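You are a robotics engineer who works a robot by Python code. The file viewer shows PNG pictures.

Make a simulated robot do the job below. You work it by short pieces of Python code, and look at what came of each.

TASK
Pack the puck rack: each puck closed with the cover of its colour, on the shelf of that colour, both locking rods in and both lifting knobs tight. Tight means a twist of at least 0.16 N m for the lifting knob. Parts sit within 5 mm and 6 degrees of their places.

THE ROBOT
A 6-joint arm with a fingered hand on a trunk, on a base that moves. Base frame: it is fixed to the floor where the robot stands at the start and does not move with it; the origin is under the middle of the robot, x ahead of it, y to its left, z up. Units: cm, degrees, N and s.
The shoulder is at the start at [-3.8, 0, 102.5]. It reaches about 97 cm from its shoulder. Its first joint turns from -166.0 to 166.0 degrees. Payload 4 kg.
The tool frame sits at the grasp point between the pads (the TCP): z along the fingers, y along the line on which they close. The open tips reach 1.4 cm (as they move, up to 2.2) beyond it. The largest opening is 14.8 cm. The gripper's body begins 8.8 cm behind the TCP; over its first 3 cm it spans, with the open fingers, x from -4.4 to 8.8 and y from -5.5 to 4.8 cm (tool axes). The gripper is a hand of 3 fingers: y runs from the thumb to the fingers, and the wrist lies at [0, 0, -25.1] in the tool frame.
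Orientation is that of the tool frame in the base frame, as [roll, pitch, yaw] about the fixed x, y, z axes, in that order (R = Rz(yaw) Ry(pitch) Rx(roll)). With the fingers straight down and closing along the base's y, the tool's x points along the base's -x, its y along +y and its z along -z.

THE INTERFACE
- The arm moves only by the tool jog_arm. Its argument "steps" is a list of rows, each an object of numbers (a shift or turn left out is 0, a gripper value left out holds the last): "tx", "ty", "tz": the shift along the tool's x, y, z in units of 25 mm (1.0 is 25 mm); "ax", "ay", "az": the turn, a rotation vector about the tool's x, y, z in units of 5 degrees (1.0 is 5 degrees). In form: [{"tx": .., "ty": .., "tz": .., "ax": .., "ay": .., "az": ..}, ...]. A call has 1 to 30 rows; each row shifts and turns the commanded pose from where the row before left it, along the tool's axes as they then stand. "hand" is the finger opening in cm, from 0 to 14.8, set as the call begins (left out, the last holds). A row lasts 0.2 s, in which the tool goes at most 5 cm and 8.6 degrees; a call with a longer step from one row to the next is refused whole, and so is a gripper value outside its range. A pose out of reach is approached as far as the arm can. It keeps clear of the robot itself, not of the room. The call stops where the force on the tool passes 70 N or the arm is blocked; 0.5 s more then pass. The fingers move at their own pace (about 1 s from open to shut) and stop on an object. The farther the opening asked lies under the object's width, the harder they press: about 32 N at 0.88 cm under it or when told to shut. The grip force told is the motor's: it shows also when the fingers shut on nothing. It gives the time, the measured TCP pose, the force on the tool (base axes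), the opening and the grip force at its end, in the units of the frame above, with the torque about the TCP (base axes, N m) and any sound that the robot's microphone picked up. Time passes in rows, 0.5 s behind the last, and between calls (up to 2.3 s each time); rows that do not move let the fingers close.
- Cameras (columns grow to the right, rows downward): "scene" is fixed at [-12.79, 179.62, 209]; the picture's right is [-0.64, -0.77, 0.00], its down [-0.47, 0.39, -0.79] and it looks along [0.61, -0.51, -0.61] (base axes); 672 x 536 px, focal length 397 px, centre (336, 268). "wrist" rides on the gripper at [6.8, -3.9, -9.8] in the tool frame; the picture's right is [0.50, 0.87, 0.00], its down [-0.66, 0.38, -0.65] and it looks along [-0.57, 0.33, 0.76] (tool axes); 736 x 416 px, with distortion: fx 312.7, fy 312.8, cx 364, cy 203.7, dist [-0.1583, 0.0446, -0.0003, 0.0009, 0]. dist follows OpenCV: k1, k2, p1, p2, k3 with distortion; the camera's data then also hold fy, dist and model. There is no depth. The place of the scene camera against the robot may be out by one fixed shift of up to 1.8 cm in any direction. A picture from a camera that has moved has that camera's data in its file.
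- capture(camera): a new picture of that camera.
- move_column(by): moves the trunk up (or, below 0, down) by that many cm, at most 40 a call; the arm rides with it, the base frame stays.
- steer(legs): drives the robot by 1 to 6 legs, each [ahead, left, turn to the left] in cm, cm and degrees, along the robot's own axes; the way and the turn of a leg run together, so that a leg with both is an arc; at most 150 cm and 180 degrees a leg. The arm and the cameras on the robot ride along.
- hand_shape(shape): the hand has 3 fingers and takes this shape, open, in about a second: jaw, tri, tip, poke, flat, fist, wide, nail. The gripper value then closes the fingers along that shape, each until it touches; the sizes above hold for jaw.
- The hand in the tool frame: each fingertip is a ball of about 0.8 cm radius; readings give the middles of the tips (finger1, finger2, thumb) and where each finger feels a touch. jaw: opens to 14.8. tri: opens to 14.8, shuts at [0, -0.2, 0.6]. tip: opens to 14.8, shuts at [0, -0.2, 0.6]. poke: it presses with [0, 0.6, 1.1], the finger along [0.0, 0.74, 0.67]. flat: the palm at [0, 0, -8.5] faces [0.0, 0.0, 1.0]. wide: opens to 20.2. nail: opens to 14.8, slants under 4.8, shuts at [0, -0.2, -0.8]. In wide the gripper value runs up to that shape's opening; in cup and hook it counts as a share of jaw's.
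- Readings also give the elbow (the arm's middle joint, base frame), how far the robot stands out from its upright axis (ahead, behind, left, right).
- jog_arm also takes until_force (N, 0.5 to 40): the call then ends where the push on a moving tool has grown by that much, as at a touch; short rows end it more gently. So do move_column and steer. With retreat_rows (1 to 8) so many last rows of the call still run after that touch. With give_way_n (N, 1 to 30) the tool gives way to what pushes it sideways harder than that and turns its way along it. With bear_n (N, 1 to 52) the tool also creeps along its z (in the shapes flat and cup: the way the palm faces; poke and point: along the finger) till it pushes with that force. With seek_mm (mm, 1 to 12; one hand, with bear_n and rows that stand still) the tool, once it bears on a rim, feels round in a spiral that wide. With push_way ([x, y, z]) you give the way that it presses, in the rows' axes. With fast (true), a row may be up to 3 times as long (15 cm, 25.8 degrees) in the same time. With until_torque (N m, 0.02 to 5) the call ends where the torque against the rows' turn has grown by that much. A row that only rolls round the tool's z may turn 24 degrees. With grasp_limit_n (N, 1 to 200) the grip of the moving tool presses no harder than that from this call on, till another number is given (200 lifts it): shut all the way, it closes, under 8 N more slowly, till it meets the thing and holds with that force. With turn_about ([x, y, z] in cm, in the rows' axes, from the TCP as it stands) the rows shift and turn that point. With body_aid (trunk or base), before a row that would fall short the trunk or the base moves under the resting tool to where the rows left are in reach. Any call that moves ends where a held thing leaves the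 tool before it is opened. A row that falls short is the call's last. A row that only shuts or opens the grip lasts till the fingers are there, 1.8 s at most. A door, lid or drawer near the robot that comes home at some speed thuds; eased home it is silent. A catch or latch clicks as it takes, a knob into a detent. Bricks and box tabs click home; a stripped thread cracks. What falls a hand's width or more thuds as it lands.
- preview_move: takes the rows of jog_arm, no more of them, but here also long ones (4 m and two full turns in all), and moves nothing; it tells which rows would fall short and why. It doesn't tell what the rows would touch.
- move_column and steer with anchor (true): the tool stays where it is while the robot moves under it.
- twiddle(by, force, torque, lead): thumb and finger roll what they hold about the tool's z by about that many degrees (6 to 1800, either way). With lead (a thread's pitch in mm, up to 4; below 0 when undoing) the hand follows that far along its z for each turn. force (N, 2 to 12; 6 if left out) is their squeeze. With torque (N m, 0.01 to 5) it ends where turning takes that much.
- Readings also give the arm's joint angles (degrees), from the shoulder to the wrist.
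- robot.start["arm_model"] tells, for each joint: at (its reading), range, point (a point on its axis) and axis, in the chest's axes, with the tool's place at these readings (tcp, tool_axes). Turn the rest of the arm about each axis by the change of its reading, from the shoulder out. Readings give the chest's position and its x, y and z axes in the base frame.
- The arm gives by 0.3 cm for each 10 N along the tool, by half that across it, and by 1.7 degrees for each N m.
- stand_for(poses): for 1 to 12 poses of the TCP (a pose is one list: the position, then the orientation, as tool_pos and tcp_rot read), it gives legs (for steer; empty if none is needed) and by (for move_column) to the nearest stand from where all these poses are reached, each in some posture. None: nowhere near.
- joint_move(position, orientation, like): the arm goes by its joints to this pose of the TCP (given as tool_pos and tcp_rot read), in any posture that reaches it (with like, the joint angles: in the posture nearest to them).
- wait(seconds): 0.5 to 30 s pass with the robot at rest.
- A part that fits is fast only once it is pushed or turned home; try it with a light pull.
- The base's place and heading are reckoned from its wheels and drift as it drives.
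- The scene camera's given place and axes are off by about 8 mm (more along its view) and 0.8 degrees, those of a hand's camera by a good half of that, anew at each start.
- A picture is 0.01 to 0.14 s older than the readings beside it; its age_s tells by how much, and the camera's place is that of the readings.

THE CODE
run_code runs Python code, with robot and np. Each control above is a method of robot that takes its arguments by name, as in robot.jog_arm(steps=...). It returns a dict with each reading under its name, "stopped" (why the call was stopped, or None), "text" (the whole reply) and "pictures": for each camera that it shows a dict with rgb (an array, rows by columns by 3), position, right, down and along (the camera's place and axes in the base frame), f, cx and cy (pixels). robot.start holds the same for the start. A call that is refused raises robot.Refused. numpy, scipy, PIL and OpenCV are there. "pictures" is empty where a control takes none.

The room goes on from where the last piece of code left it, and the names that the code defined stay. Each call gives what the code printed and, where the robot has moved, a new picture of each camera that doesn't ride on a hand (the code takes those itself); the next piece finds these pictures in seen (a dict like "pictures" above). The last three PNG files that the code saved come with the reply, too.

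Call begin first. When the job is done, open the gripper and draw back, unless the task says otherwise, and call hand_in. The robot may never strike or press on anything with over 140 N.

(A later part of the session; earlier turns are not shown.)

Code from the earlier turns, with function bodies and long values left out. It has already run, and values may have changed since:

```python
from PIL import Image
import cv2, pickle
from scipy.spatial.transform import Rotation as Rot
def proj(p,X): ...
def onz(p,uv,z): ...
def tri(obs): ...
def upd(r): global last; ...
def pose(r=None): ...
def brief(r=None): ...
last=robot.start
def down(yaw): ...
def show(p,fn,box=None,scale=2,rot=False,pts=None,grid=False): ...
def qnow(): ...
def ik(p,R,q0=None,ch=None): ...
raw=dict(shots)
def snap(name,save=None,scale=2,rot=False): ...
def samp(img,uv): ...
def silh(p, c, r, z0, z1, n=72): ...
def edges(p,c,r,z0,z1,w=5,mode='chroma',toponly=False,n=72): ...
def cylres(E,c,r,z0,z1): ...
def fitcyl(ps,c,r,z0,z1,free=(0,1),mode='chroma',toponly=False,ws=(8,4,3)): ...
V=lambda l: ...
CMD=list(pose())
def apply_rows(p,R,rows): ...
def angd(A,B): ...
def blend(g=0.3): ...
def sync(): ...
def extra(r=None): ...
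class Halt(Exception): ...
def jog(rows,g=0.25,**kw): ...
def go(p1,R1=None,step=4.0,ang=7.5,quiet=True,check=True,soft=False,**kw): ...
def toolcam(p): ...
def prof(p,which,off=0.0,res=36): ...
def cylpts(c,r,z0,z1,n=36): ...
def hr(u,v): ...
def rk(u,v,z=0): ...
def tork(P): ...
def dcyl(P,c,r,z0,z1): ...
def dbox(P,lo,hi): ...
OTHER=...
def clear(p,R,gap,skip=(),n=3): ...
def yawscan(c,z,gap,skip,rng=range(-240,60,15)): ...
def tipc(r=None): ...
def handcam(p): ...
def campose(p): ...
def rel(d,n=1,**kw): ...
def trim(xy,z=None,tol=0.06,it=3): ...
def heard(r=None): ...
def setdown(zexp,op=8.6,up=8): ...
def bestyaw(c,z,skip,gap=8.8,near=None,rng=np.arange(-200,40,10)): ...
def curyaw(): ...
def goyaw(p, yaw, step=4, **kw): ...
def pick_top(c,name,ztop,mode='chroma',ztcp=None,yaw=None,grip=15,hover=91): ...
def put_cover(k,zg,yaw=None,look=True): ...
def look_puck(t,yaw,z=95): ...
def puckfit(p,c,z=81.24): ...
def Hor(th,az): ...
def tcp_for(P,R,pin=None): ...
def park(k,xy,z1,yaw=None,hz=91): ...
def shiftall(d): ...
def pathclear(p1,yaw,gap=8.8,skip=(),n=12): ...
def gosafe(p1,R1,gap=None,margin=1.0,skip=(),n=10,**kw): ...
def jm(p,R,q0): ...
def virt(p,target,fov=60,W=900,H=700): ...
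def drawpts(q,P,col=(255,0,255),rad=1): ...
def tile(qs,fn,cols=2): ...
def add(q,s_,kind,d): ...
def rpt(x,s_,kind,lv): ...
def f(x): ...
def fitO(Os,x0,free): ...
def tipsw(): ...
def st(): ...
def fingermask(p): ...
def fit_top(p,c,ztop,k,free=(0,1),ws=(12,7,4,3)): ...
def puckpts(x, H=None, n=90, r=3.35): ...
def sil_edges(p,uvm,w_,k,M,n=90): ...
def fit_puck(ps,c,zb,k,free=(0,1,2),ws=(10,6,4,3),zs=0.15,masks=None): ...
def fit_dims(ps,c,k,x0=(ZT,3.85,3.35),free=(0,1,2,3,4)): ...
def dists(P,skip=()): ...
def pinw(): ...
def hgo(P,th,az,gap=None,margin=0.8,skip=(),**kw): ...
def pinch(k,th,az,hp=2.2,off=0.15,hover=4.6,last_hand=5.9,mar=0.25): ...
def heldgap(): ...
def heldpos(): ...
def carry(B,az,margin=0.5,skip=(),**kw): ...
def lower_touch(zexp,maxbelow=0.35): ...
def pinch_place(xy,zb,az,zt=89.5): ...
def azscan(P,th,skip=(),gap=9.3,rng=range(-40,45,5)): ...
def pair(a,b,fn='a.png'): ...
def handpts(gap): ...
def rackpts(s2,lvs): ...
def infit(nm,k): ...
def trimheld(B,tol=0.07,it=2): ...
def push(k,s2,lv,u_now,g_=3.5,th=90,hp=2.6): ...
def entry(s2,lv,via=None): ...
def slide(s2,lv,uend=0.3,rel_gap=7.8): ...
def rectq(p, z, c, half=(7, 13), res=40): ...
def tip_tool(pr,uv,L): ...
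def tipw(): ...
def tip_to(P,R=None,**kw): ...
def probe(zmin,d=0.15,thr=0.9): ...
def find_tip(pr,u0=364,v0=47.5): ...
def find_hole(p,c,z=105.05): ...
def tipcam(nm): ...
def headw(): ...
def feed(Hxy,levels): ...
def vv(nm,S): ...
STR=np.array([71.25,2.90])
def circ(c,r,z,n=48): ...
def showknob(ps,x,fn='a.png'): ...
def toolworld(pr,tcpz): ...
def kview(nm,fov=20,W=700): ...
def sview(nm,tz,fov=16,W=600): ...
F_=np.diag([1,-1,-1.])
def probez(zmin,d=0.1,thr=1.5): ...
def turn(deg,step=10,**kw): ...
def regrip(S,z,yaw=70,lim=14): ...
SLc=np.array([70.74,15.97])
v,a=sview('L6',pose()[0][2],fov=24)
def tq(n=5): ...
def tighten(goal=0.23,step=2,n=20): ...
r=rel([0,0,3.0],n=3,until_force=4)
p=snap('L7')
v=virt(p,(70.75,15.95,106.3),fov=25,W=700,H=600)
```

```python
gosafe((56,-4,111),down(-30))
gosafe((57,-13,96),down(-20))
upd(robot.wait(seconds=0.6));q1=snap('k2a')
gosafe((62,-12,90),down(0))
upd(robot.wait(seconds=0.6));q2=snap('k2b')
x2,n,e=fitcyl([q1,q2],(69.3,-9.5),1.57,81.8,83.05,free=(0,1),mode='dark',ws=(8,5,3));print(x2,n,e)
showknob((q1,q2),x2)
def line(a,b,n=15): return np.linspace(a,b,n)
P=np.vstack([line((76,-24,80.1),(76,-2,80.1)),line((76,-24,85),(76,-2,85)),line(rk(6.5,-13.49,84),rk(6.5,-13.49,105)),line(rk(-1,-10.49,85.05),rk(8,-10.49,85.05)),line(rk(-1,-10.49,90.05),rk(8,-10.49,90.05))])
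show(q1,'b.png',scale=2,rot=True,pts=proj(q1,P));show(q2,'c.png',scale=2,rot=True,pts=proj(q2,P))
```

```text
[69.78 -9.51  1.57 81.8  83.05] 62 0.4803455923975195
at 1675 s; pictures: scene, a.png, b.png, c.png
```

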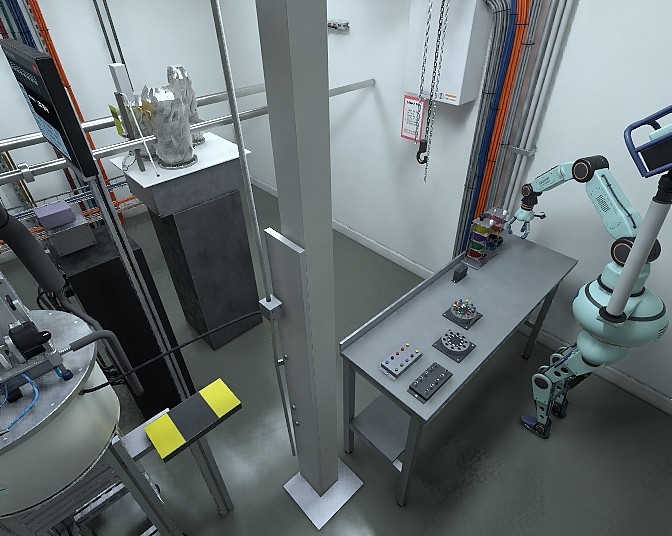

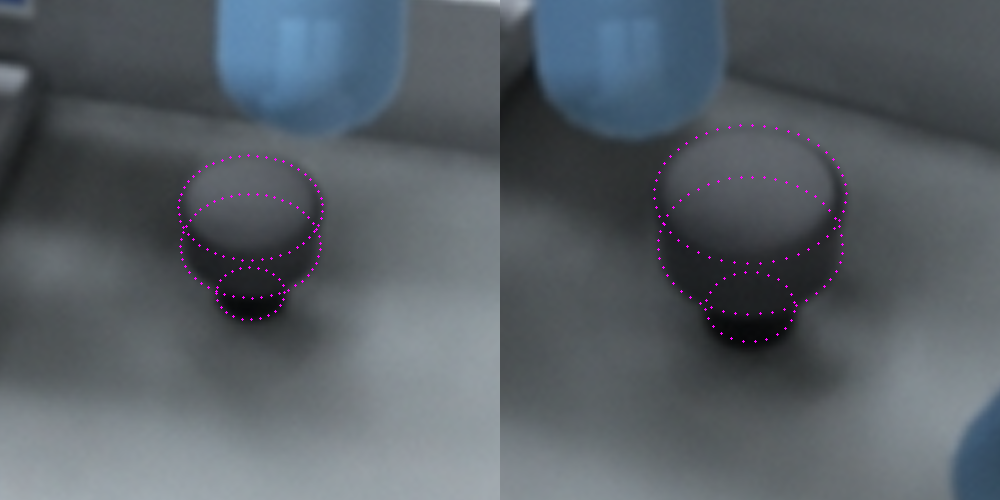

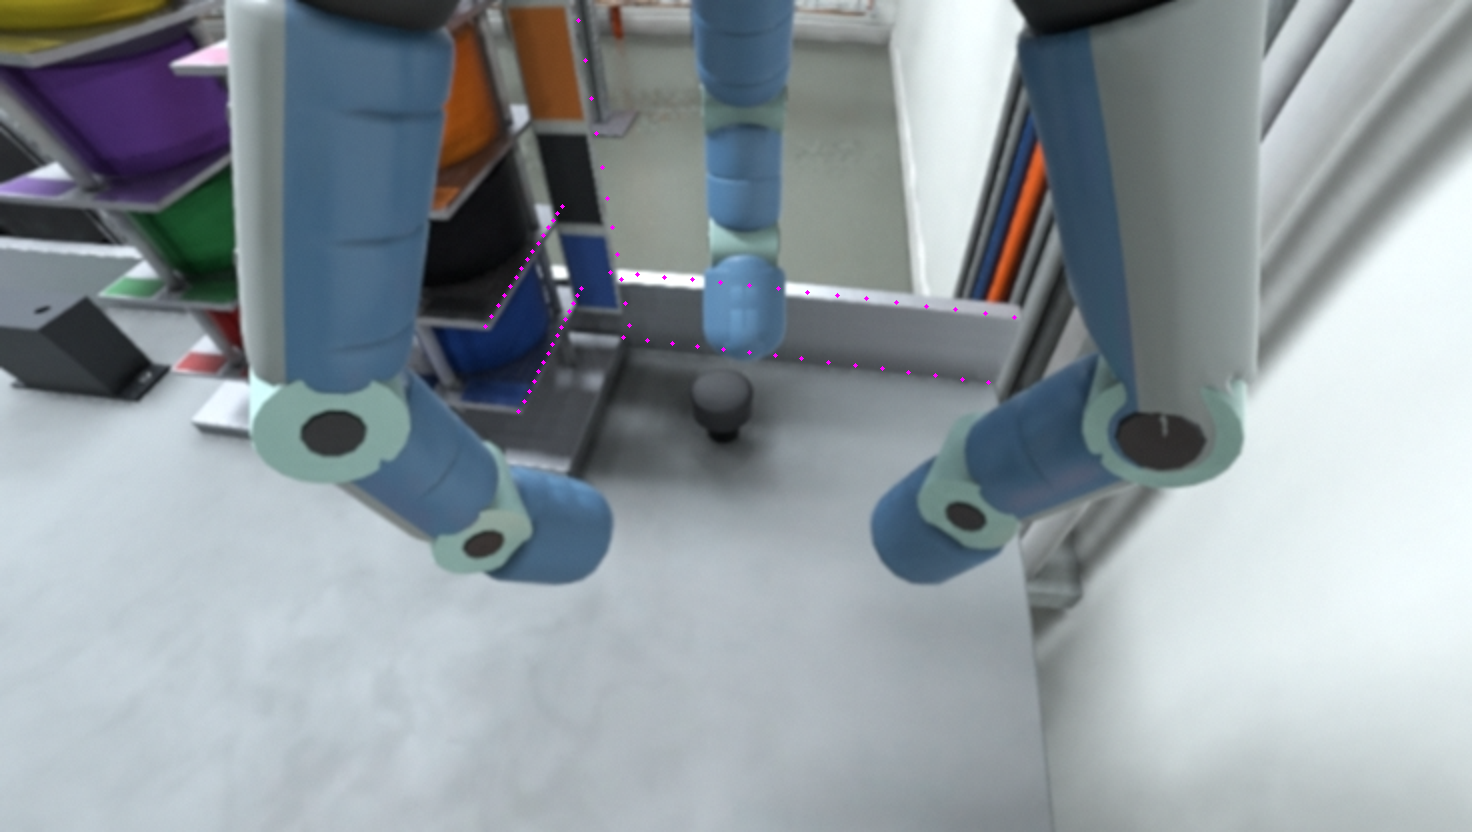

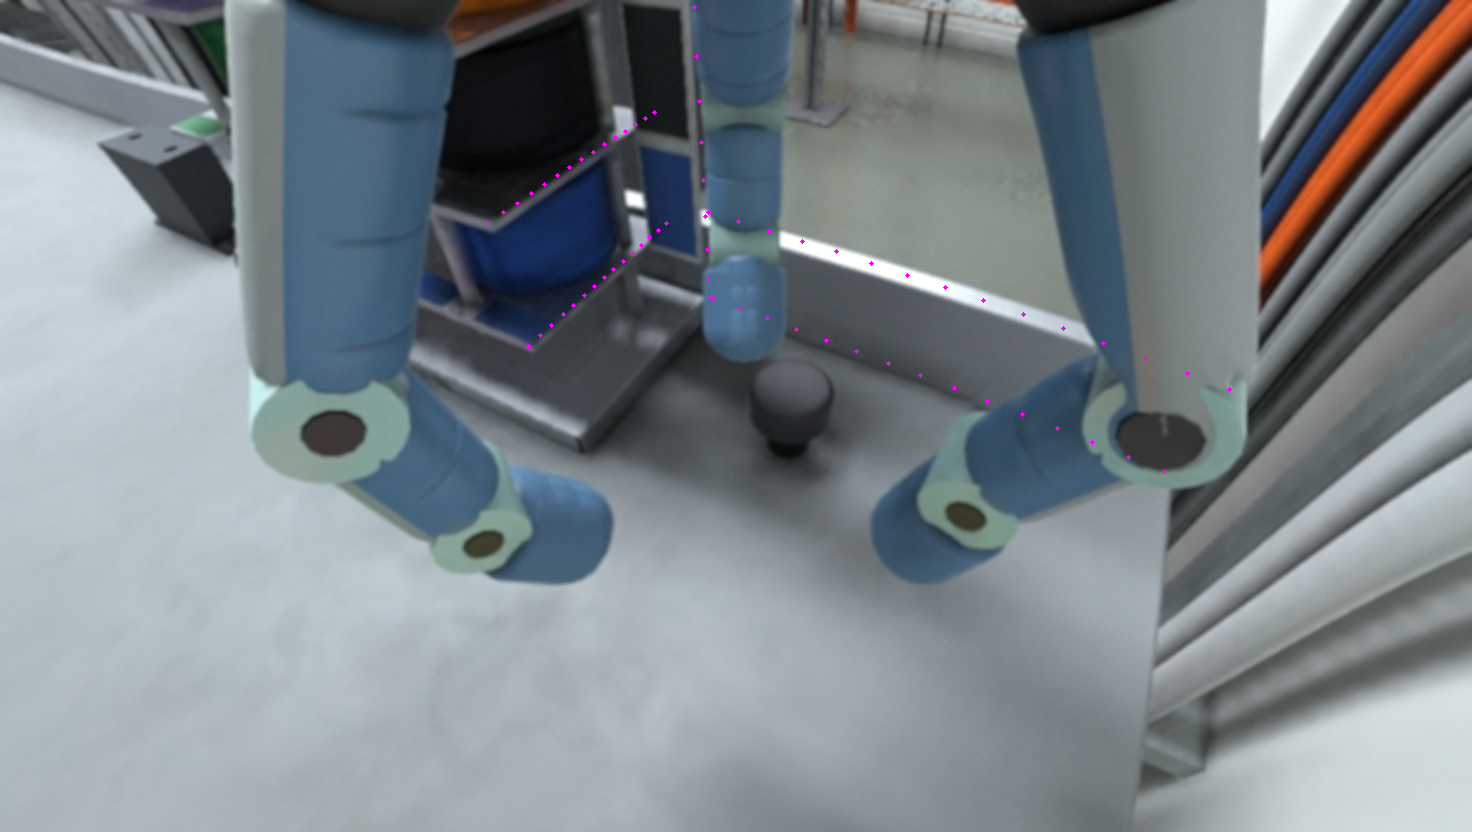

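```python
K2=x2[:2].copy();OTHER['knob2']=(tuple(K2),1.6,83.2)
def unrot(u,v): return np.array([(1471-u+.5)/2-.5,(831-v+.5)/2-.5])
print('strip corner',tri([(q1,unrot(590,228)),(q2,unrot(700,146))]), tork(np.array([tri([(q1,unrot(605,228)),(q2,unrot(699,148))])[0]])))
for z in (84,85,86): print(z,tork(np.array(onz(q1,unrot(621,312),z)).reshape(1,3)))
def tilted(yaw,t,az):
    ax=np.array([-np.sin(np.radians(az)),np.cos(np.radians(az)),0]);return Rot.from_rotvec(ax*np.radians(t)).as_matrix()@down(yaw)
print(tilted(0,6,-120)@[0,0,-25])
for y in (-70,-60,-50,-10,0,10,20,50,60):
    R_=tilted(y,6,-120);print(y,clear(np.r_[K2,82.45]-R_@[0,0,0.5],R_,4.6,skip=('knob2','table'),n=3))
```

```text
strip corner (array([76.78, -1.07, 87.47]), [1.9, 2.3]) [[  7.72 -12.62  89.1 ]]
84 [[  7.52 -12.75  84.  ]]
85 [[  6.35 -13.23  85.  ]]
86 [[  5.18 -13.72  86.  ]]
[-1.31 -2.26 24.86]
-70 [(1.54, 'back-1', 'f1'), (1.68, 'lip', 'f2'), (2.65, 'shR2', 'cam')]
-60 [(1.21, 'lip', 'f2'), (2.47, 'back-1', 'f1'), (2.93, 'shR0', 'f1')]
-50 [(0.88, 'lip', 'f2'), (2.96, 'shR0', 'f1'), (2.97, 'back-1', 'body')]
-10 [(0.96, 'lip', 'f2'), (2.97, 'back-1', 'body'), (4.25, 'rbase', 'f1')]
0 [(1.32, 'lip', 'f2'), (2.37, 'back-1', 'f2'), (4.7, 'rbase', 'f1')]
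10 [(1.56, 'back-1', 'f2'), (1.81, 'lip', 'f2'), (4.56, 'rbase', 'f2')]
20 [(0.84, 'back-1', 'f2'), (2.4, 'lip', 'f2'), (4.15, 'rbase', 'f2')]
50 [(1.54, 'back-1', 'f2'), (1.89, 'lip', 't'), (3.04, 'shR0', 'f2')]
60 [(1.48, 'lip', 't'), (2.47, 'back-1', 'f2'), (2.93, 'shR0', 'f2')]
at 1675 s; pictures: none, as the robot has not moved
```

```python
print([ (y,clear(np.r_[K2,82.9],down(y),4.8,skip=('knob2','table'),n=2)) for y in (0,5,10)])
Y2=4
gosafe((K2[0]-0.2,K2[1]-2.5,87),down(Y2),hand=4.8,gap=4.8,skip=('knob2',),step=1.5,until_force=4,margin=0.8)
r=go((K2[0],K2[1],86.2),down(Y2),step=0.6,until_force=4)
upd(robot.wait(seconds=0.6));pa=snap('k2c');z=pose()[0][2]
o=toolworld(raw['k2c'],z);x_,n,e=fitcyl([o],(0,0),1.57,81.8,83.05,free=(0,1),mode='dark',ws=(8,5,3));print(x_,n,e)
showknob((o,),x_);show(pa,'b.png',scale=2,rot=True);brief()
sc=robot.capture(camera='scene')['pictures']['scene'];show(sc,'c.png',box=(455,150,575,270),scale=7)
```

```text
[(0, [(0.99, 'lip', 'f2'), (1.79, 'back-1', 'body')]), (5, [(1.22, 'lip', 'f2'), (1.48, 'back-1', 'f2')]), (10, [(1.08, 'back-1', 'f2'), (1.49, 'lip', 'f2')])]
[ 0.15  0.02  1.57 81.8  83.05] 33 0.22953134050650065
t 1680.5 pos [69.79, -9.44, 86.28] rot [-179.9, 0.0, -176.0] F [0.5, 0.7, 0.1] T [-0.04, 0.0, -0.02] gap 4.75 grip 0.1 stop None
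at 1681 s; pictures: scene, a.png, b.png, c.png
```

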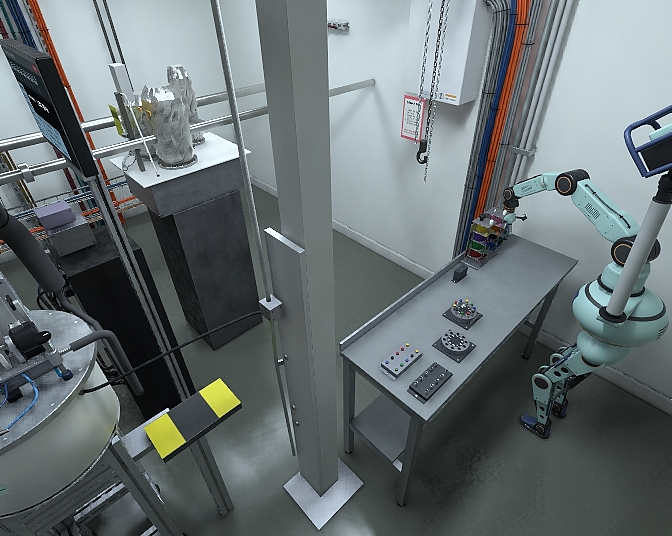

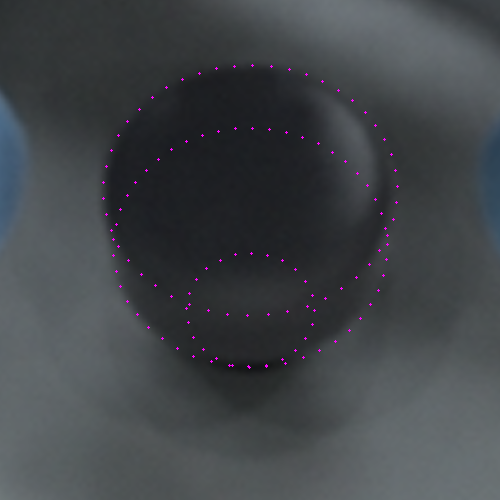

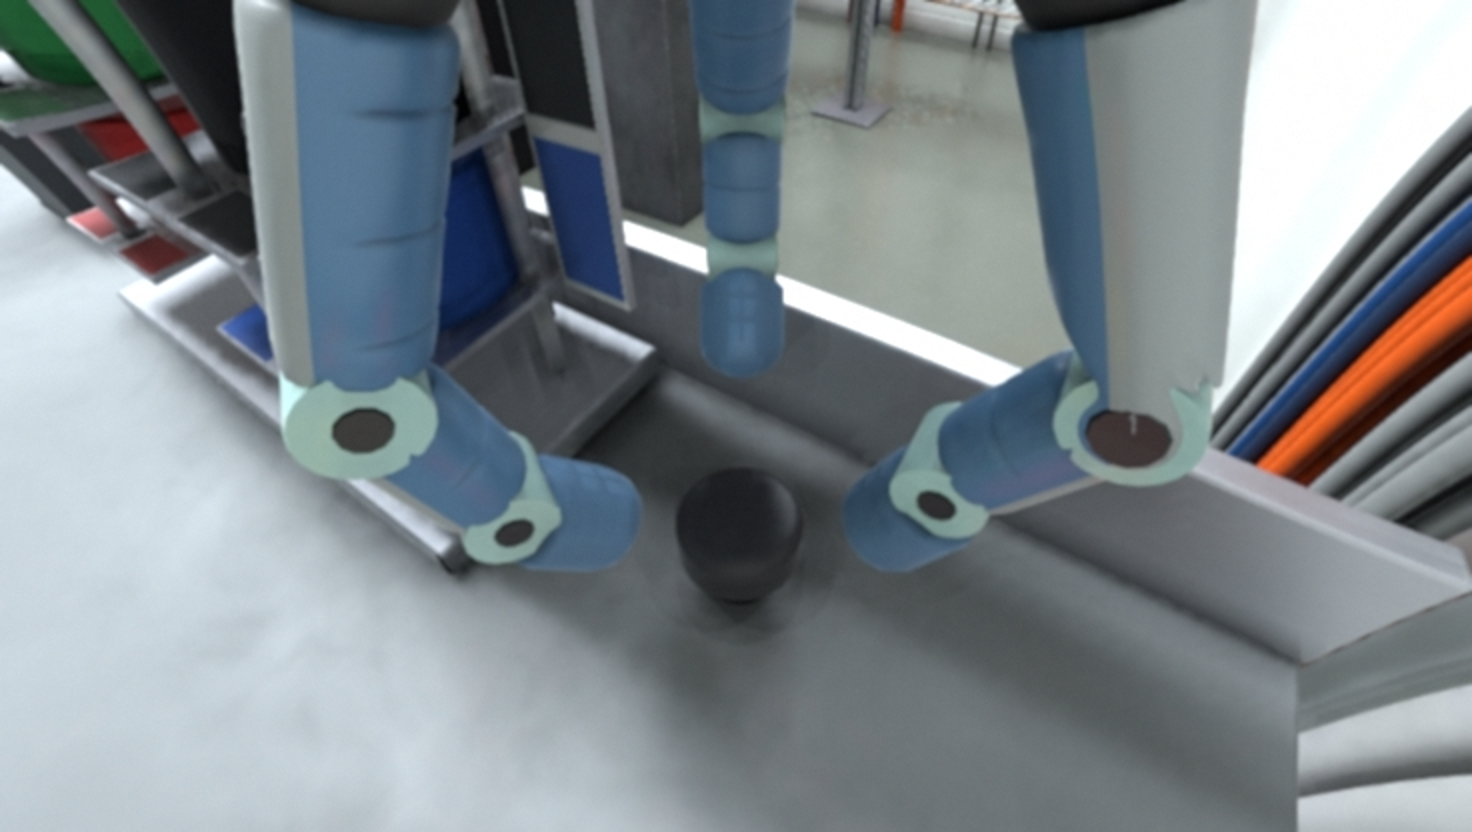

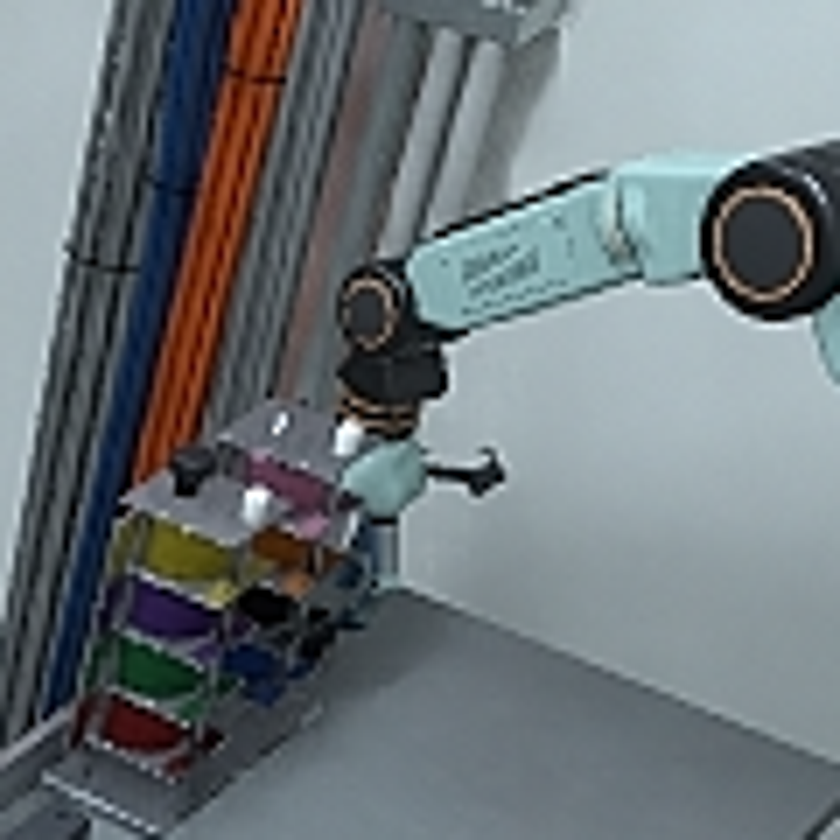

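```python
dw=CMD[1]@(F_@np.array([x_[0],x_[1],0]))*0.8
r=rel([dw[0],dw[1],82.92-CMD[0][2]],n=6,until_force=2.5,g=0);print(r['stopped'])
upd(robot.wait(seconds=0.6));pb=snap('k2d');z=np.mean([pose()[0][2],campose(raw['k2d'])[0][2],CMD[0][2]]);print(z)
o=toolworld(raw['k2d'],z);x_,n,e=fitcyl([o],(0,0),1.57,81.8,83.05,free=(0,1),mode='dark',ws=(8,5,3));print(x_,n,e)
def kimg(nm):
    v=kview(nm,W=500);a=np.clip((v['rgb'].astype(float)/255)**0.6*300,0,255).astype(np.uint8)
    for y in range(0,500,50): cv2.line(a,(0,y),(12,y),(255,0,0),1);cv2.putText(a,str(y),(14,y+4),0,0.4,(255,0,0),1)
    cv2.line(a,(250,0),(250,499),(0,255,0),1);return a
Image.fromarray(np.hstack([kimg('k1f'),kimg('k2d')])).save('a.png');show(pb,'b.png',scale=2,rot=True);brief()
```

```text
None
82.99855493043741
[-0.03 -0.04  1.57 81.8  83.05] 14 0.25278424518905085
t 1682.8 pos [69.59, -9.44, 82.96] rot [-179.9, 0.0, -176.0] F [0.8, 0.2, 0.9] T [-0.01, 0.02, -0.02] gap 4.75 grip 0.1 stop None
at 1683 s; pictures: scene, a.png, b.png
```

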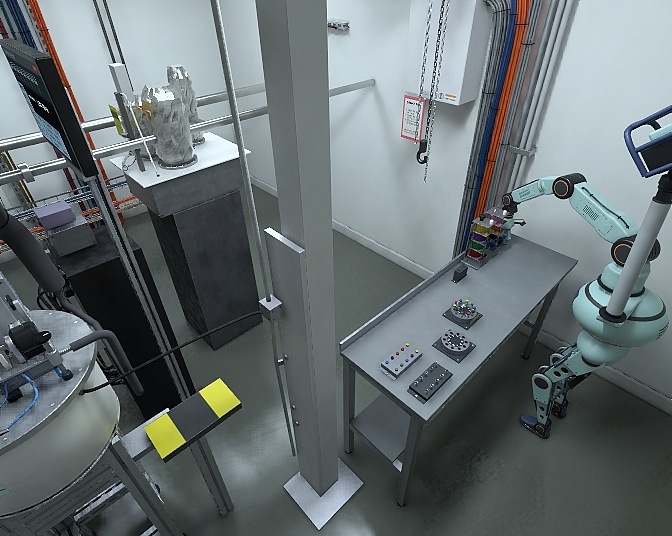

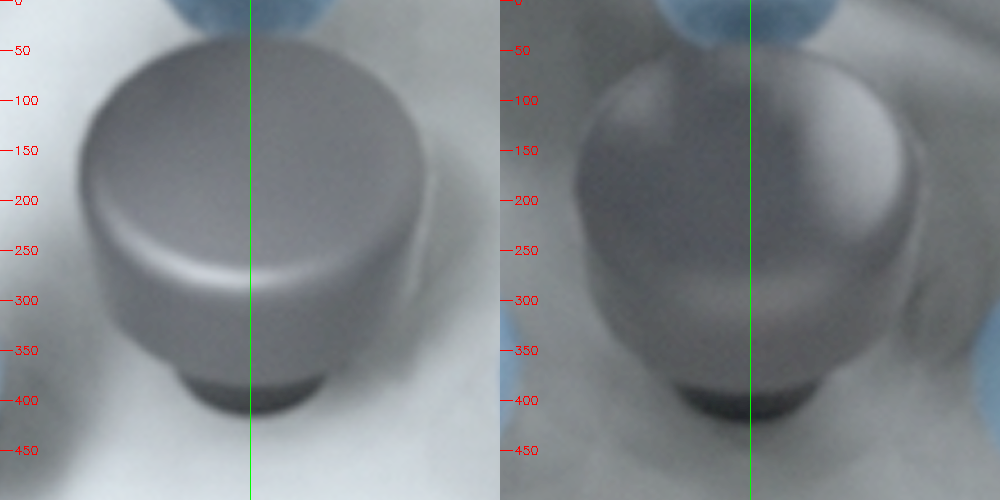

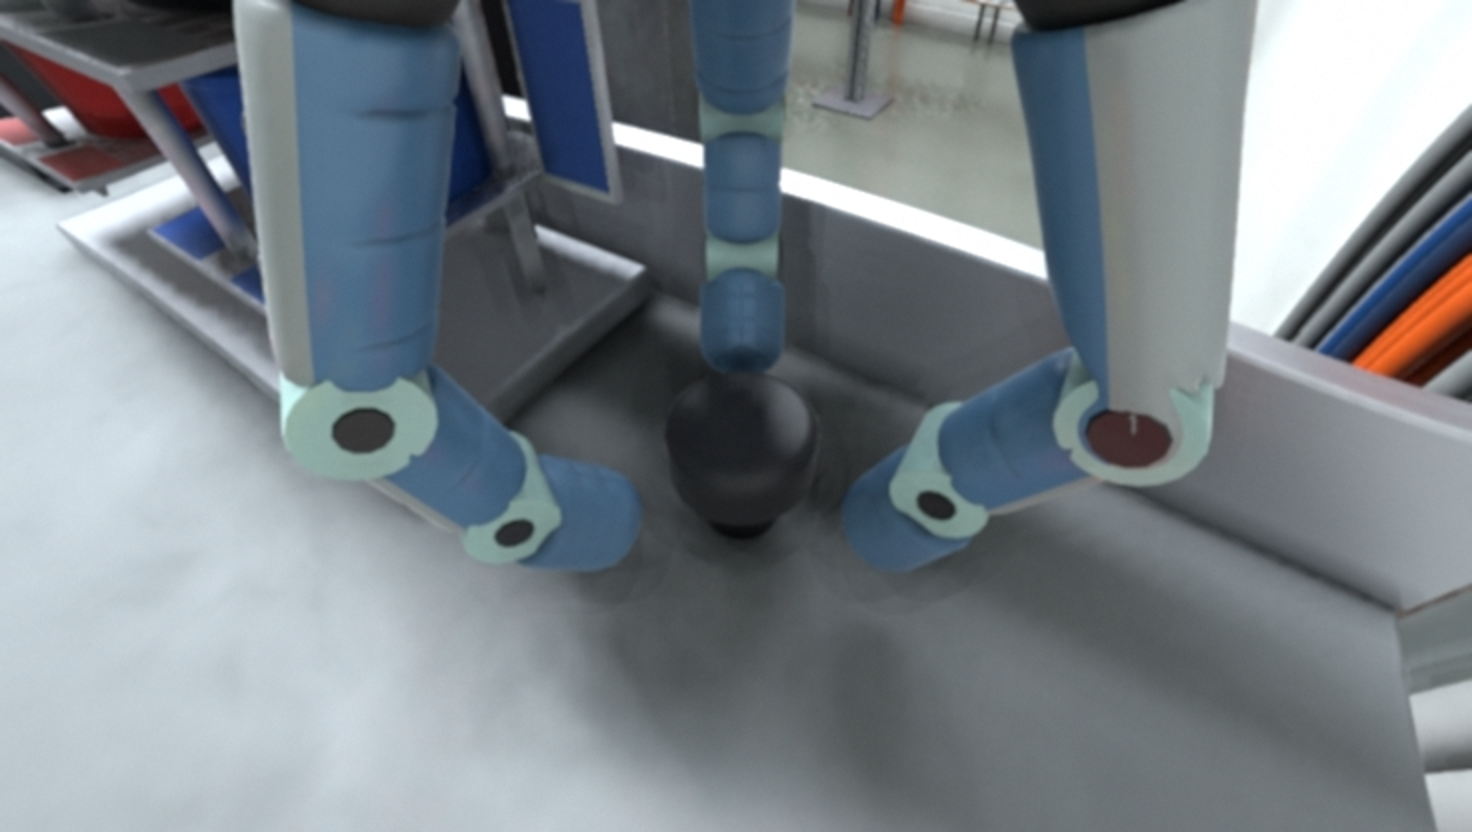

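```python
rel([0,0,-0.08],g=0)
for h in (4.2,3.7,3.3,2.9,2.4,1.8):
    r=jog([{},{},{}],hand=h,grasp_limit_n=14,g=0)
    print(h,r['finger_gap'],r.get('grip_force'),r.get('touch'),r['mean force'])
r=rel([-0.3,-0.6,3],n=4,g=0,until_force=4);brief()
OTHER.pop('knob2',None)
gosafe((62,-12,91),down(4),step=2.5)
upd(robot.wait(seconds=0.6));pd=snap('k2e')
Image.fromarray(np.hstack([kimg('k1f'),kimg('k1h'),kimg('k2e')])).save('a.png');brief()
```

```text
4.2 4.06 0.1 None [-0.08, 0.01, 0.04]
3.7 3.56 0.1 None [-0.23, -0.01, 0.13]
3.3 3.22 0.0 None [-0.04, 0.0, 0.1]
2.9 2.91 2.9 [[1.28, 0.79, 0.56], [-1.24, 0.77, 0.57], [0.05, -1.44, 0.53]] [-0.07, 0.04, 0.25]
2.4 3.02 13.9 [[1.38, 0.77, 0.5], [-1.27, 0.78, 0.47], [0.1, -1.59, 0.43]] [-0.24, -0.13, 0.08]
1.8 3.02 14.1 [[1.31, 0.8, 0.46], [-1.26, 0.84, 0.47], [0.14, -1.62, 0.5]] [-0.02, -0.28, 0.03]
t 1691.2 pos [69.38, -10.03, 85.78] rot [-179.9, 0.0, -176.0] F [0.0, -0.4, 0.5] T [0.04, 0.0, 0.03] gap 3.02 grip 14.4 stop None
t 1693.1 pos [61.98, -12.05, 91.11] rot [-179.9, 0.0, -176.0] F [0.4, 1.2, -0.1] T [0.0, -0.01, 0.04] gap 3.02 grip 14.1 stop None
at 1693 s; pictures: scene, a.png
```

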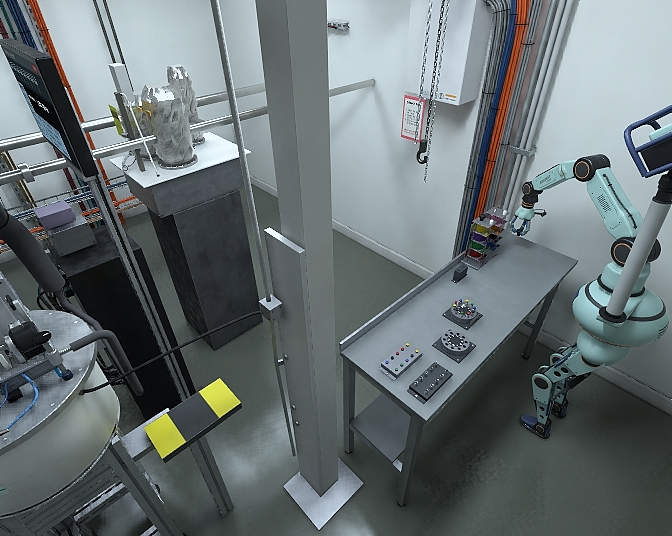

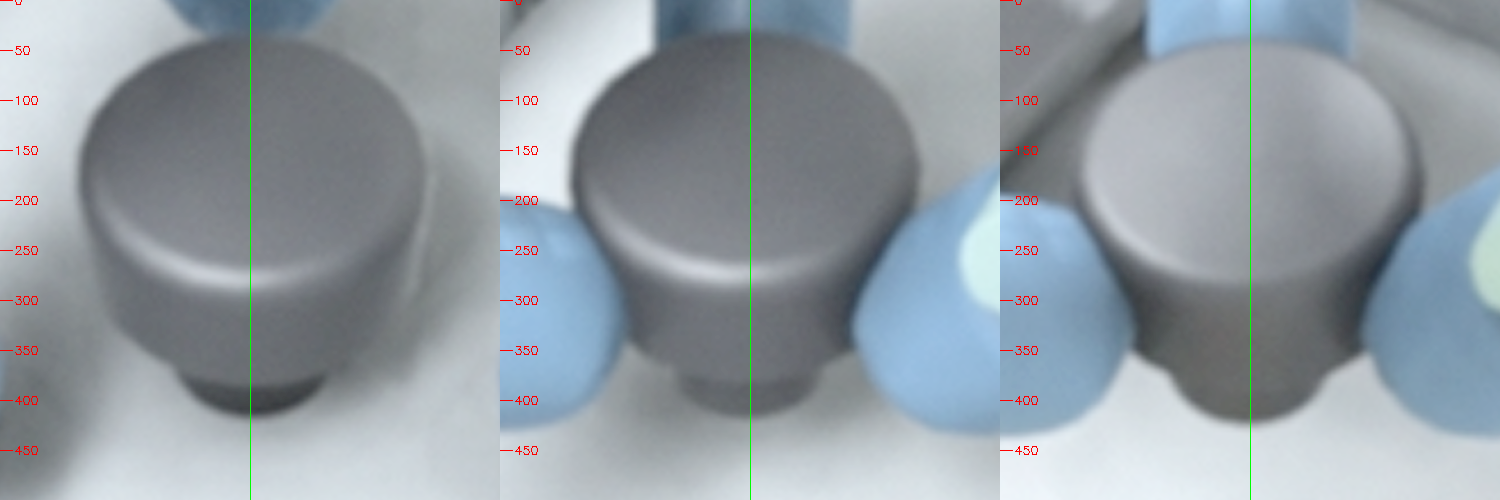

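```python
gosafe((60,-12,113),down(4))
gosafe((STR[0],STR[1],113),down(25),step=3)
gosafe((STR[0],STR[1],111.0),down(45),step=1.0)
trim(STR,111.0)
upd(robot.wait(seconds=0.6));p=snap('R0');show(p,'b.png',scale=2);brief();print(last['joint angles'],campose(raw['R0'])[0])
v,a=sview('R0',111.0);Image.fromarray(a).save('a.png')
```

```text
t 1699.3 pos [71.21, 2.95, 110.9] rot [179.9, -0.2, -134.9] F [-0.3, 1.0, -0.3] T [0.0, 0.02, 0.01] gap 3.0 grip 13.9 stop None
[6.4, 39.9, 0.0, 60.3, 0.4, 75.8, -142.6] [ 71.29   2.88 111.03]
at 1699 s; pictures: scene, b.png, a.png
```

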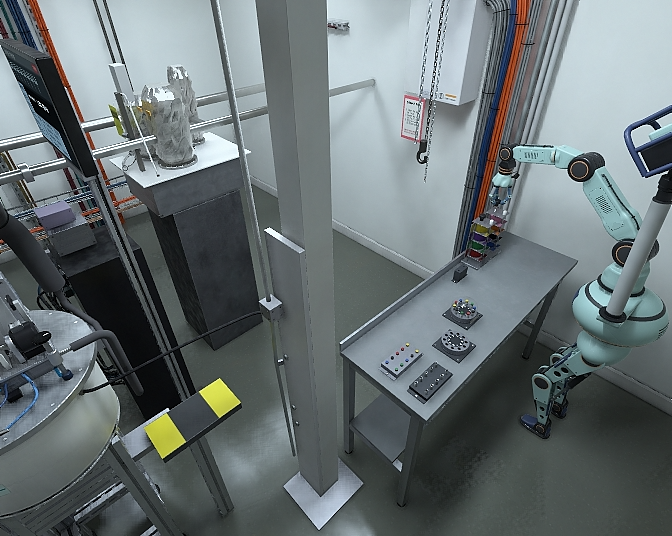

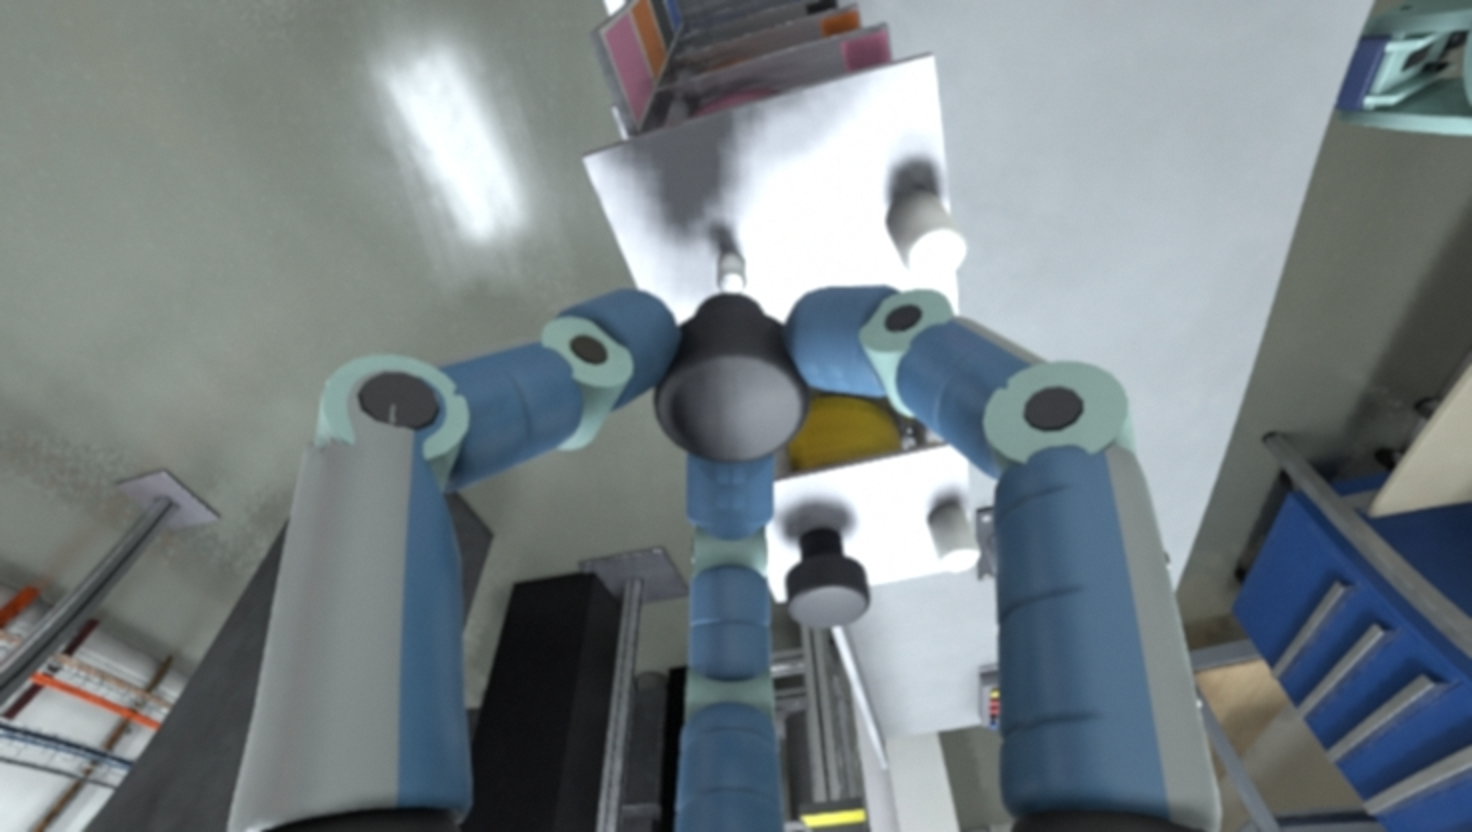

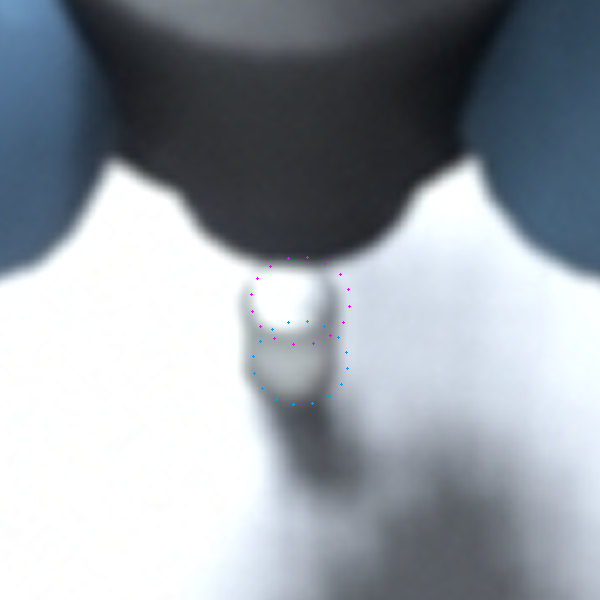

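```python
dw=CMD[1]@(F_@(v['right']*-0.06));print(dw)
rel([dw[0],dw[1],-1.6],n=4,g=0,until_force=3)
upd(robot.wait(seconds=0.6));p=snap('R1');v1,a1=sview('R1',pose()[0][2])
print(probez(107.6))
p=snap('R2');v2,a2=sview('R2',pose()[0][2])
Image.fromarray(np.hstack([a1,a2])).save('a.png');brief()
```

```text
[-0.06  0.01  0.  ]
   [71.23, 3.06, 109.22] [0.03, 0.15, -0.11] [0.0, 0.0, -0.03] []
   [71.29, 2.96, 109.14] [0.19, -0.14, -0.16] [0.0, 0.01, 0.0] []
   [71.18, 3.06, 109.05] [0.17, 0.28, -0.12] [-0.02, 0.01, -0.03] []
   [71.26, 2.98, 108.85] [-0.13, -0.19, -0.21] [-0.01, 0.03, -0.03] []
   [71.25, 2.9, 108.93] [0.28, 0.01, -0.31] [0.02, 0.01, -0.04] []
   [71.09, 2.92, 108.79] [0.47, 0.24, -0.03] [0.01, 0.0, 0.02] []
   [71.09, 2.92, 108.79] [0.09, 0.32, -0.01] [0.01, 0.03, 0.02] []
   [71.17, 2.85, 108.63] [0.08, 0.03, -0.18] [-0.04, 0.02, 0.01] []
   [71.2, 2.83, 108.41] [2.09, -0.26, -1.51] [-0.01, -0.02, 0.01] []
   [71.19, 2.82, 108.4] [3.52, -0.19, 0.4] [0.01, -0.03, -0.01] []
   [71.18, 2.82, 108.38] [3.74, 0.01, 2.03] [0.0, -0.06, -0.01] []
True
t 1712.0 pos [71.18, 2.82, 108.38] rot [179.9, 0.0, -134.8] F [3.8, 0.1, 2.1] T [0.0, -0.06, -0.01] gap 3.0 grip 14.2 stop None
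at 1712 s; pictures: scene, a.png
```

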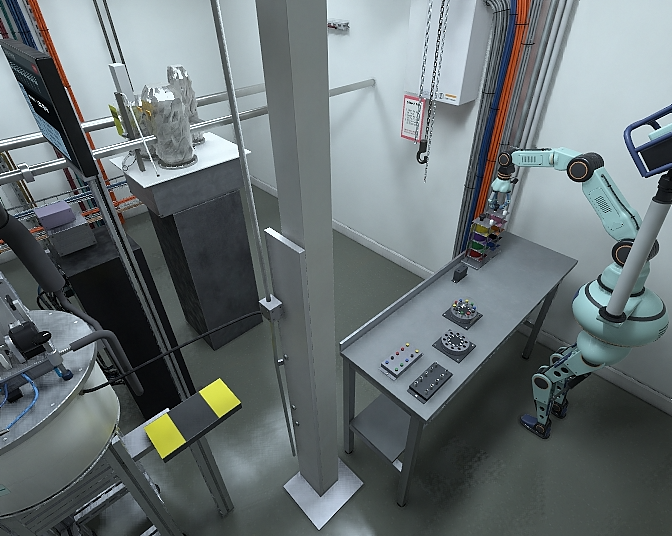

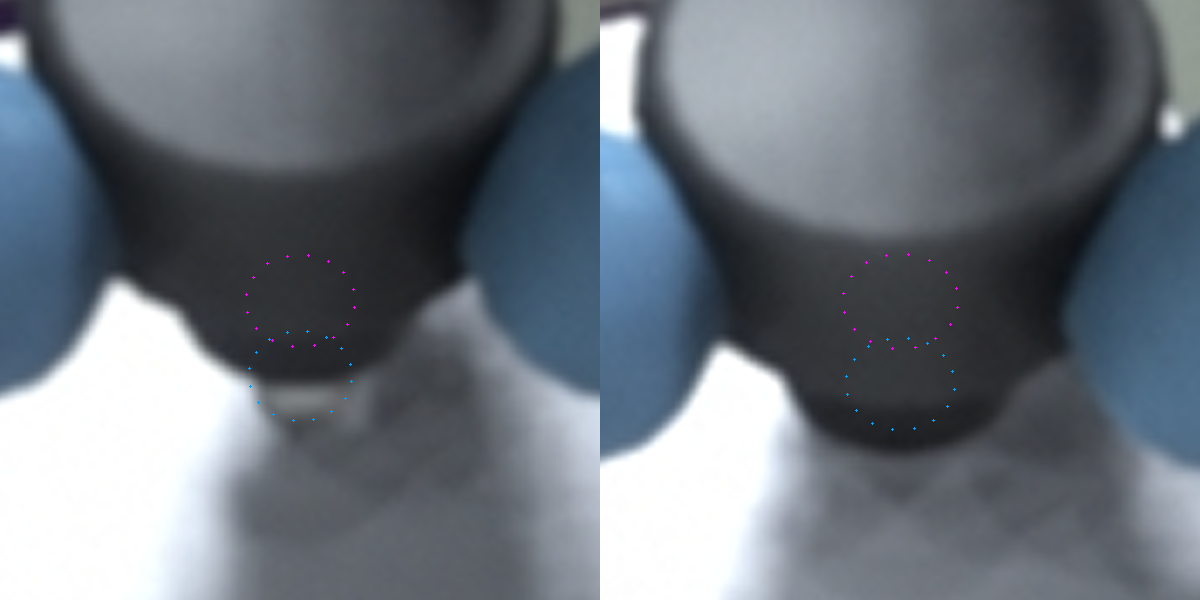

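```python
rel([0.08,0.0,0],g=0)
r=upd(robot.wait(seconds=1));print(r['mean force'],r['torque'])
TOT=0
for i in range(3):
    r=turn(95,bear_n=4,until_torque=0.12);TOT+=95
    if r['stopped']: break
for i in range(4):
    r=jog([dict(tz=-0.1/2.5),{},{},{}],g=0);print(r['tool_pos'],r['mean force'],r['torque'])
    if r['mean force'][2]<-1.8: break
p=snap('R3');show(p,'a.png',scale=1)
```

```text
[0.53, -0.22, 2.52] [0.0, -0.01, 0.0]
[71.21, 2.99, 108.32] yaw -49.8 j7 -47.6 [-1.0, 1.9, 2.7] [0.01, 0.02, 0.02] 3.02 None []
[71.23, 3.04, 108.27] yaw -144.8 j7 47.4 [0.0, 1.2, 3.0] [-0.01, 0.0, 0.03] 3.04 None []
[71.33, 2.92, 108.16] yaw -240.1 j7 142.5 [0.6, -0.6, 2.9] [0.01, 0.02, 0.03] 3.06 None []
[71.33, 2.92, 108.16] [1.1, -0.32, 2.26] [0.0, 0.04, 0.06]
[71.36, 2.9, 108.19] [-1.83, 1.21, 0.34] [0.03, 0.0, 0.08]
[71.35, 2.91, 108.21] [-0.78, 0.56, -2.07] [-0.01, 0.04, 0.01]
at 1724 s; pictures: scene, a.png
```

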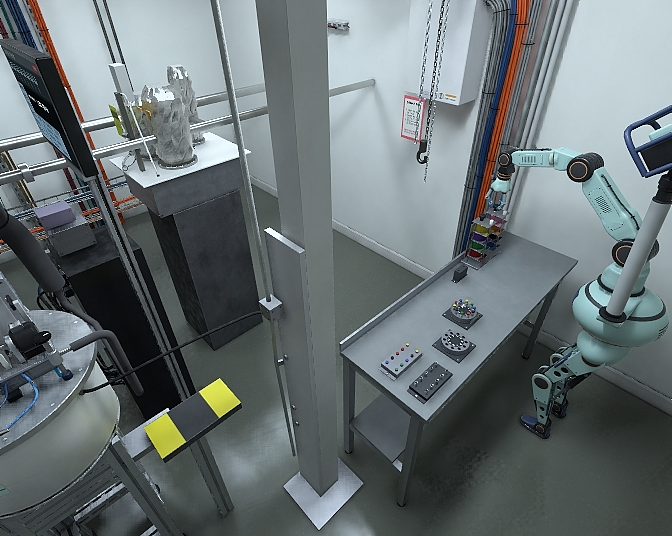

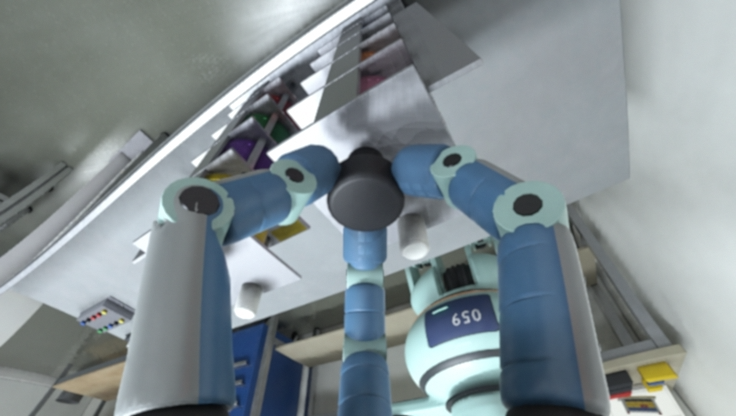

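```python
jog([dict(tz=0.1/2.5)],g=0)
JOFF=-97.5;SRc=np.array([71.26,2.94])
done=False
for k,z in enumerate((108.15,108.05,107.92,107.82)):
    regrip(SRc,z,yaw=60,lim=18)
    jog([{},{}],hand=0,g=0)
    for i in range(4):
        j0=last['joint angles'][6]
        r=turn(80,step=8 if TOT<1000 else 5,bear_n=3,until_torque=0.10);TOT+=r['joint angles'][6]-j0
        if r['stopped']: done=True;break
    if done: break
print(TOT,tq())
p=snap('R4');v,a=sview('R4',pose()[0][2],fov=24);Image.fromarray(v['rgb']).save('a.png')
```

```text
grip [71.29, 2.88, 108.02] 2.97 17.5 [[1.36, 0.86, 0.47], [-1.48, 0.76, 0.61], [-0.03, -1.51, 0.51]] [-0.05, 0.36, 0.1] [0.03, -0.02, -0.04]
[71.25, 2.88, 108.01] yaw -19.9 j7 -77.3 [-1.7, 1.3, 2.9] [0.04, -0.01, 0.01] 2.99 None []
[71.25, 2.93, 107.98] yaw -100.2 j7 2.9 [-0.6, 0.6, 2.6] [0.02, -0.04, 0.01] 2.94 None []
[71.24, 2.95, 108.02] yaw -180.1 j7 82.7 [3.0, 1.1, 2.5] [0.01, 0.0, 0.02] 3.0 None []
[71.26, 2.9, 107.99] yaw -260.1 j7 162.7 [-0.2, -1.5, 2.9] [0.02, -0.04, 0.02] 3.0 None []
grip [71.07, 2.95, 108.13] 3.22 12.6 [[1.35, 0.66, 0.54], [-1.37, 0.83, 0.51], [-0.05, -1.51, 0.48]] [-0.14, 0.85, 0.34] [0.0, -0.02, 0.02]
[71.13, 2.94, 107.97] yaw -20.0 j7 -77.6 [-0.8, 3.5, 2.5] [-0.02, -0.02, 0.03] 3.27 None []
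[71.25, 2.95, 107.94] yaw -100.1 j7 2.6 [2.3, 2.1, 3.0] [0.02, 0.0, 0.05] 3.26 None []
[71.26, 2.81, 107.85] yaw -180.1 j7 82.6 [1.9, -0.5, 2.8] [-0.05, -0.04, 0.04] 3.27 None []
[71.12, 2.91, 107.8] yaw -260.0 j7 162.5 [-0.8, -0.6, 3.0] [-0.03, 0.0, 0.01] 3.29 None []
grip [71.14, 2.91, 107.85] 3.29 12.7 [[1.23, 0.79, 0.55], [-1.43, 0.73, 0.53], [0.07, -1.54, 0.48]] [-0.24, 0.85, 0.12] [-0.02, 0.03, -0.01]
[71.18, 2.94, 107.78] yaw -19.8 j7 -77.7 [2.3, 2.0, 2.2] [0.0, -0.05, 0.03] 3.26 None []
[71.19, 2.94, 107.77] yaw -100.2 j7 2.9 [1.9, 1.5, 3.4] [0.01, -0.04, 0.07] 3.26 None []
[71.16, 2.91, 107.75] yaw -180.1 j7 82.5 [1.6, -0.1, 4.1] [0.05, -0.01, 0.05] 3.24 None []
[71.13, 2.86, 107.78] yaw -259.7 j7 162.2 [0.7, 0.3, 2.1] [-0.01, -0.01, 0.03] 3.22 None []
grip [71.28, 3.11, 107.78] 3.39 17.8 [[1.27, 0.81, 0.41], [-1.35, 0.79, 0.39], [0.14, -1.68, 0.46]] [-0.63, 0.41, -0.04] [0.0, 0.0, 0.0]
[71.28, 3.07, 107.72] yaw -19.9 j7 -77.6 [0.0, 0.3, 2.2] [0.02, 0.0, -0.01] 3.39 None []
[71.18, 3.0, 107.63] yaw -99.9 j7 2.6 [-1.1, -2.1, 3.0] [0.01, -0.03, -0.01] 3.42 None []
[71.13, 2.98, 107.64] yaw -124.9 j7 27.6 [0.1, -0.3, 0.6] [0.04, 0.0, 0.11] 3.42 stopped in row 6: the torque grew by the amount asked; the commanded pose is now the measured one []
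1428.9 [ 0.   -0.03  0.17]
at 1821 s; pictures: scene, a.png
```

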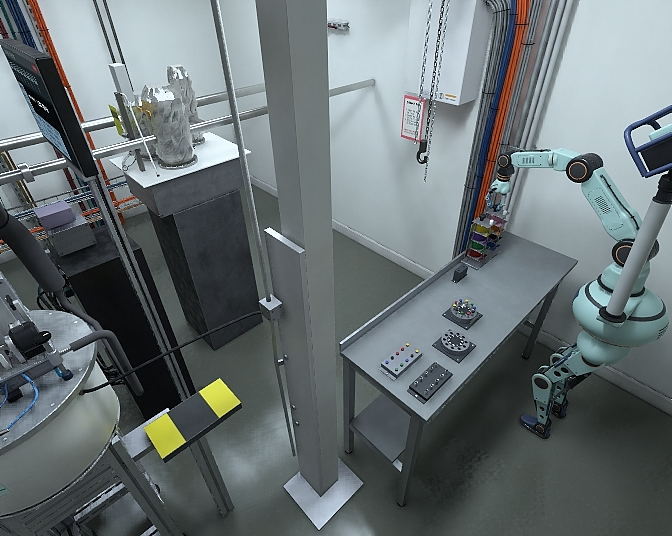

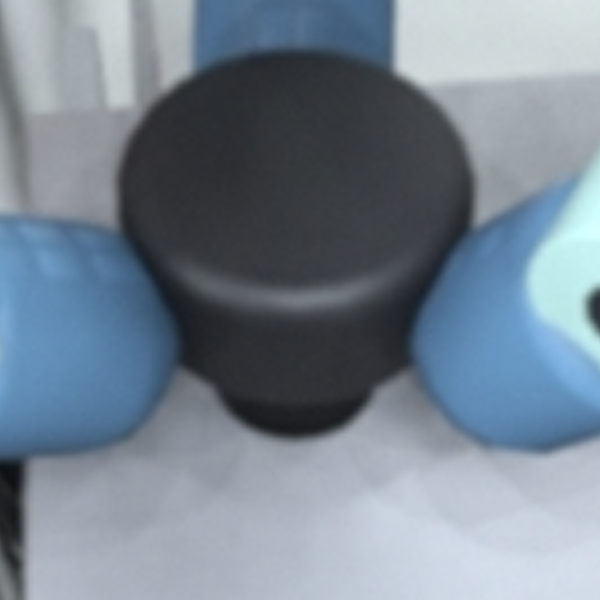

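```python
print(tighten(goal=0.25,n=9));T=tq(8);print(T)
if T[2]>0.23:
    jog([{},{}],hand=3.4,g=0);jog([{},{}],hand=4.0,g=0)
    print('free',tq(6),last['finger_gap'])
    sync();r=rel([0,0,3.0],n=3,until_force=4);print(r['stopped'])
    OTHER['knobR']=((71.22,2.95),1.6,108.2)
    goyaw((71.2,2.95,113),-30)
    gosafe((57,9,113),down(-30),hand=12,gap=12)
    upd(robot.wait(seconds=0.6));p=snap('F0');show(p,'b.png',scale=2,rot=True)
```

```text
0 j7 29.2 0.22 [-0.02  0.01  0.22] [-1.17, -1.27, 0.22] 3.43 [] []
1 j7 31.3 0.24 [0.   0.   0.24] [-0.31, -0.64, 0.04] 3.41 [] []
2 j7 33.1 0.24 [-0.02 -0.01  0.25] [0.23, -0.29, 0.81] 3.41 [] []
True
[-0.01 -0.02  0.23]
free [-0.01  0.   -0.01] 3.97
None
at 1844 s; pictures: scene, b.png
```

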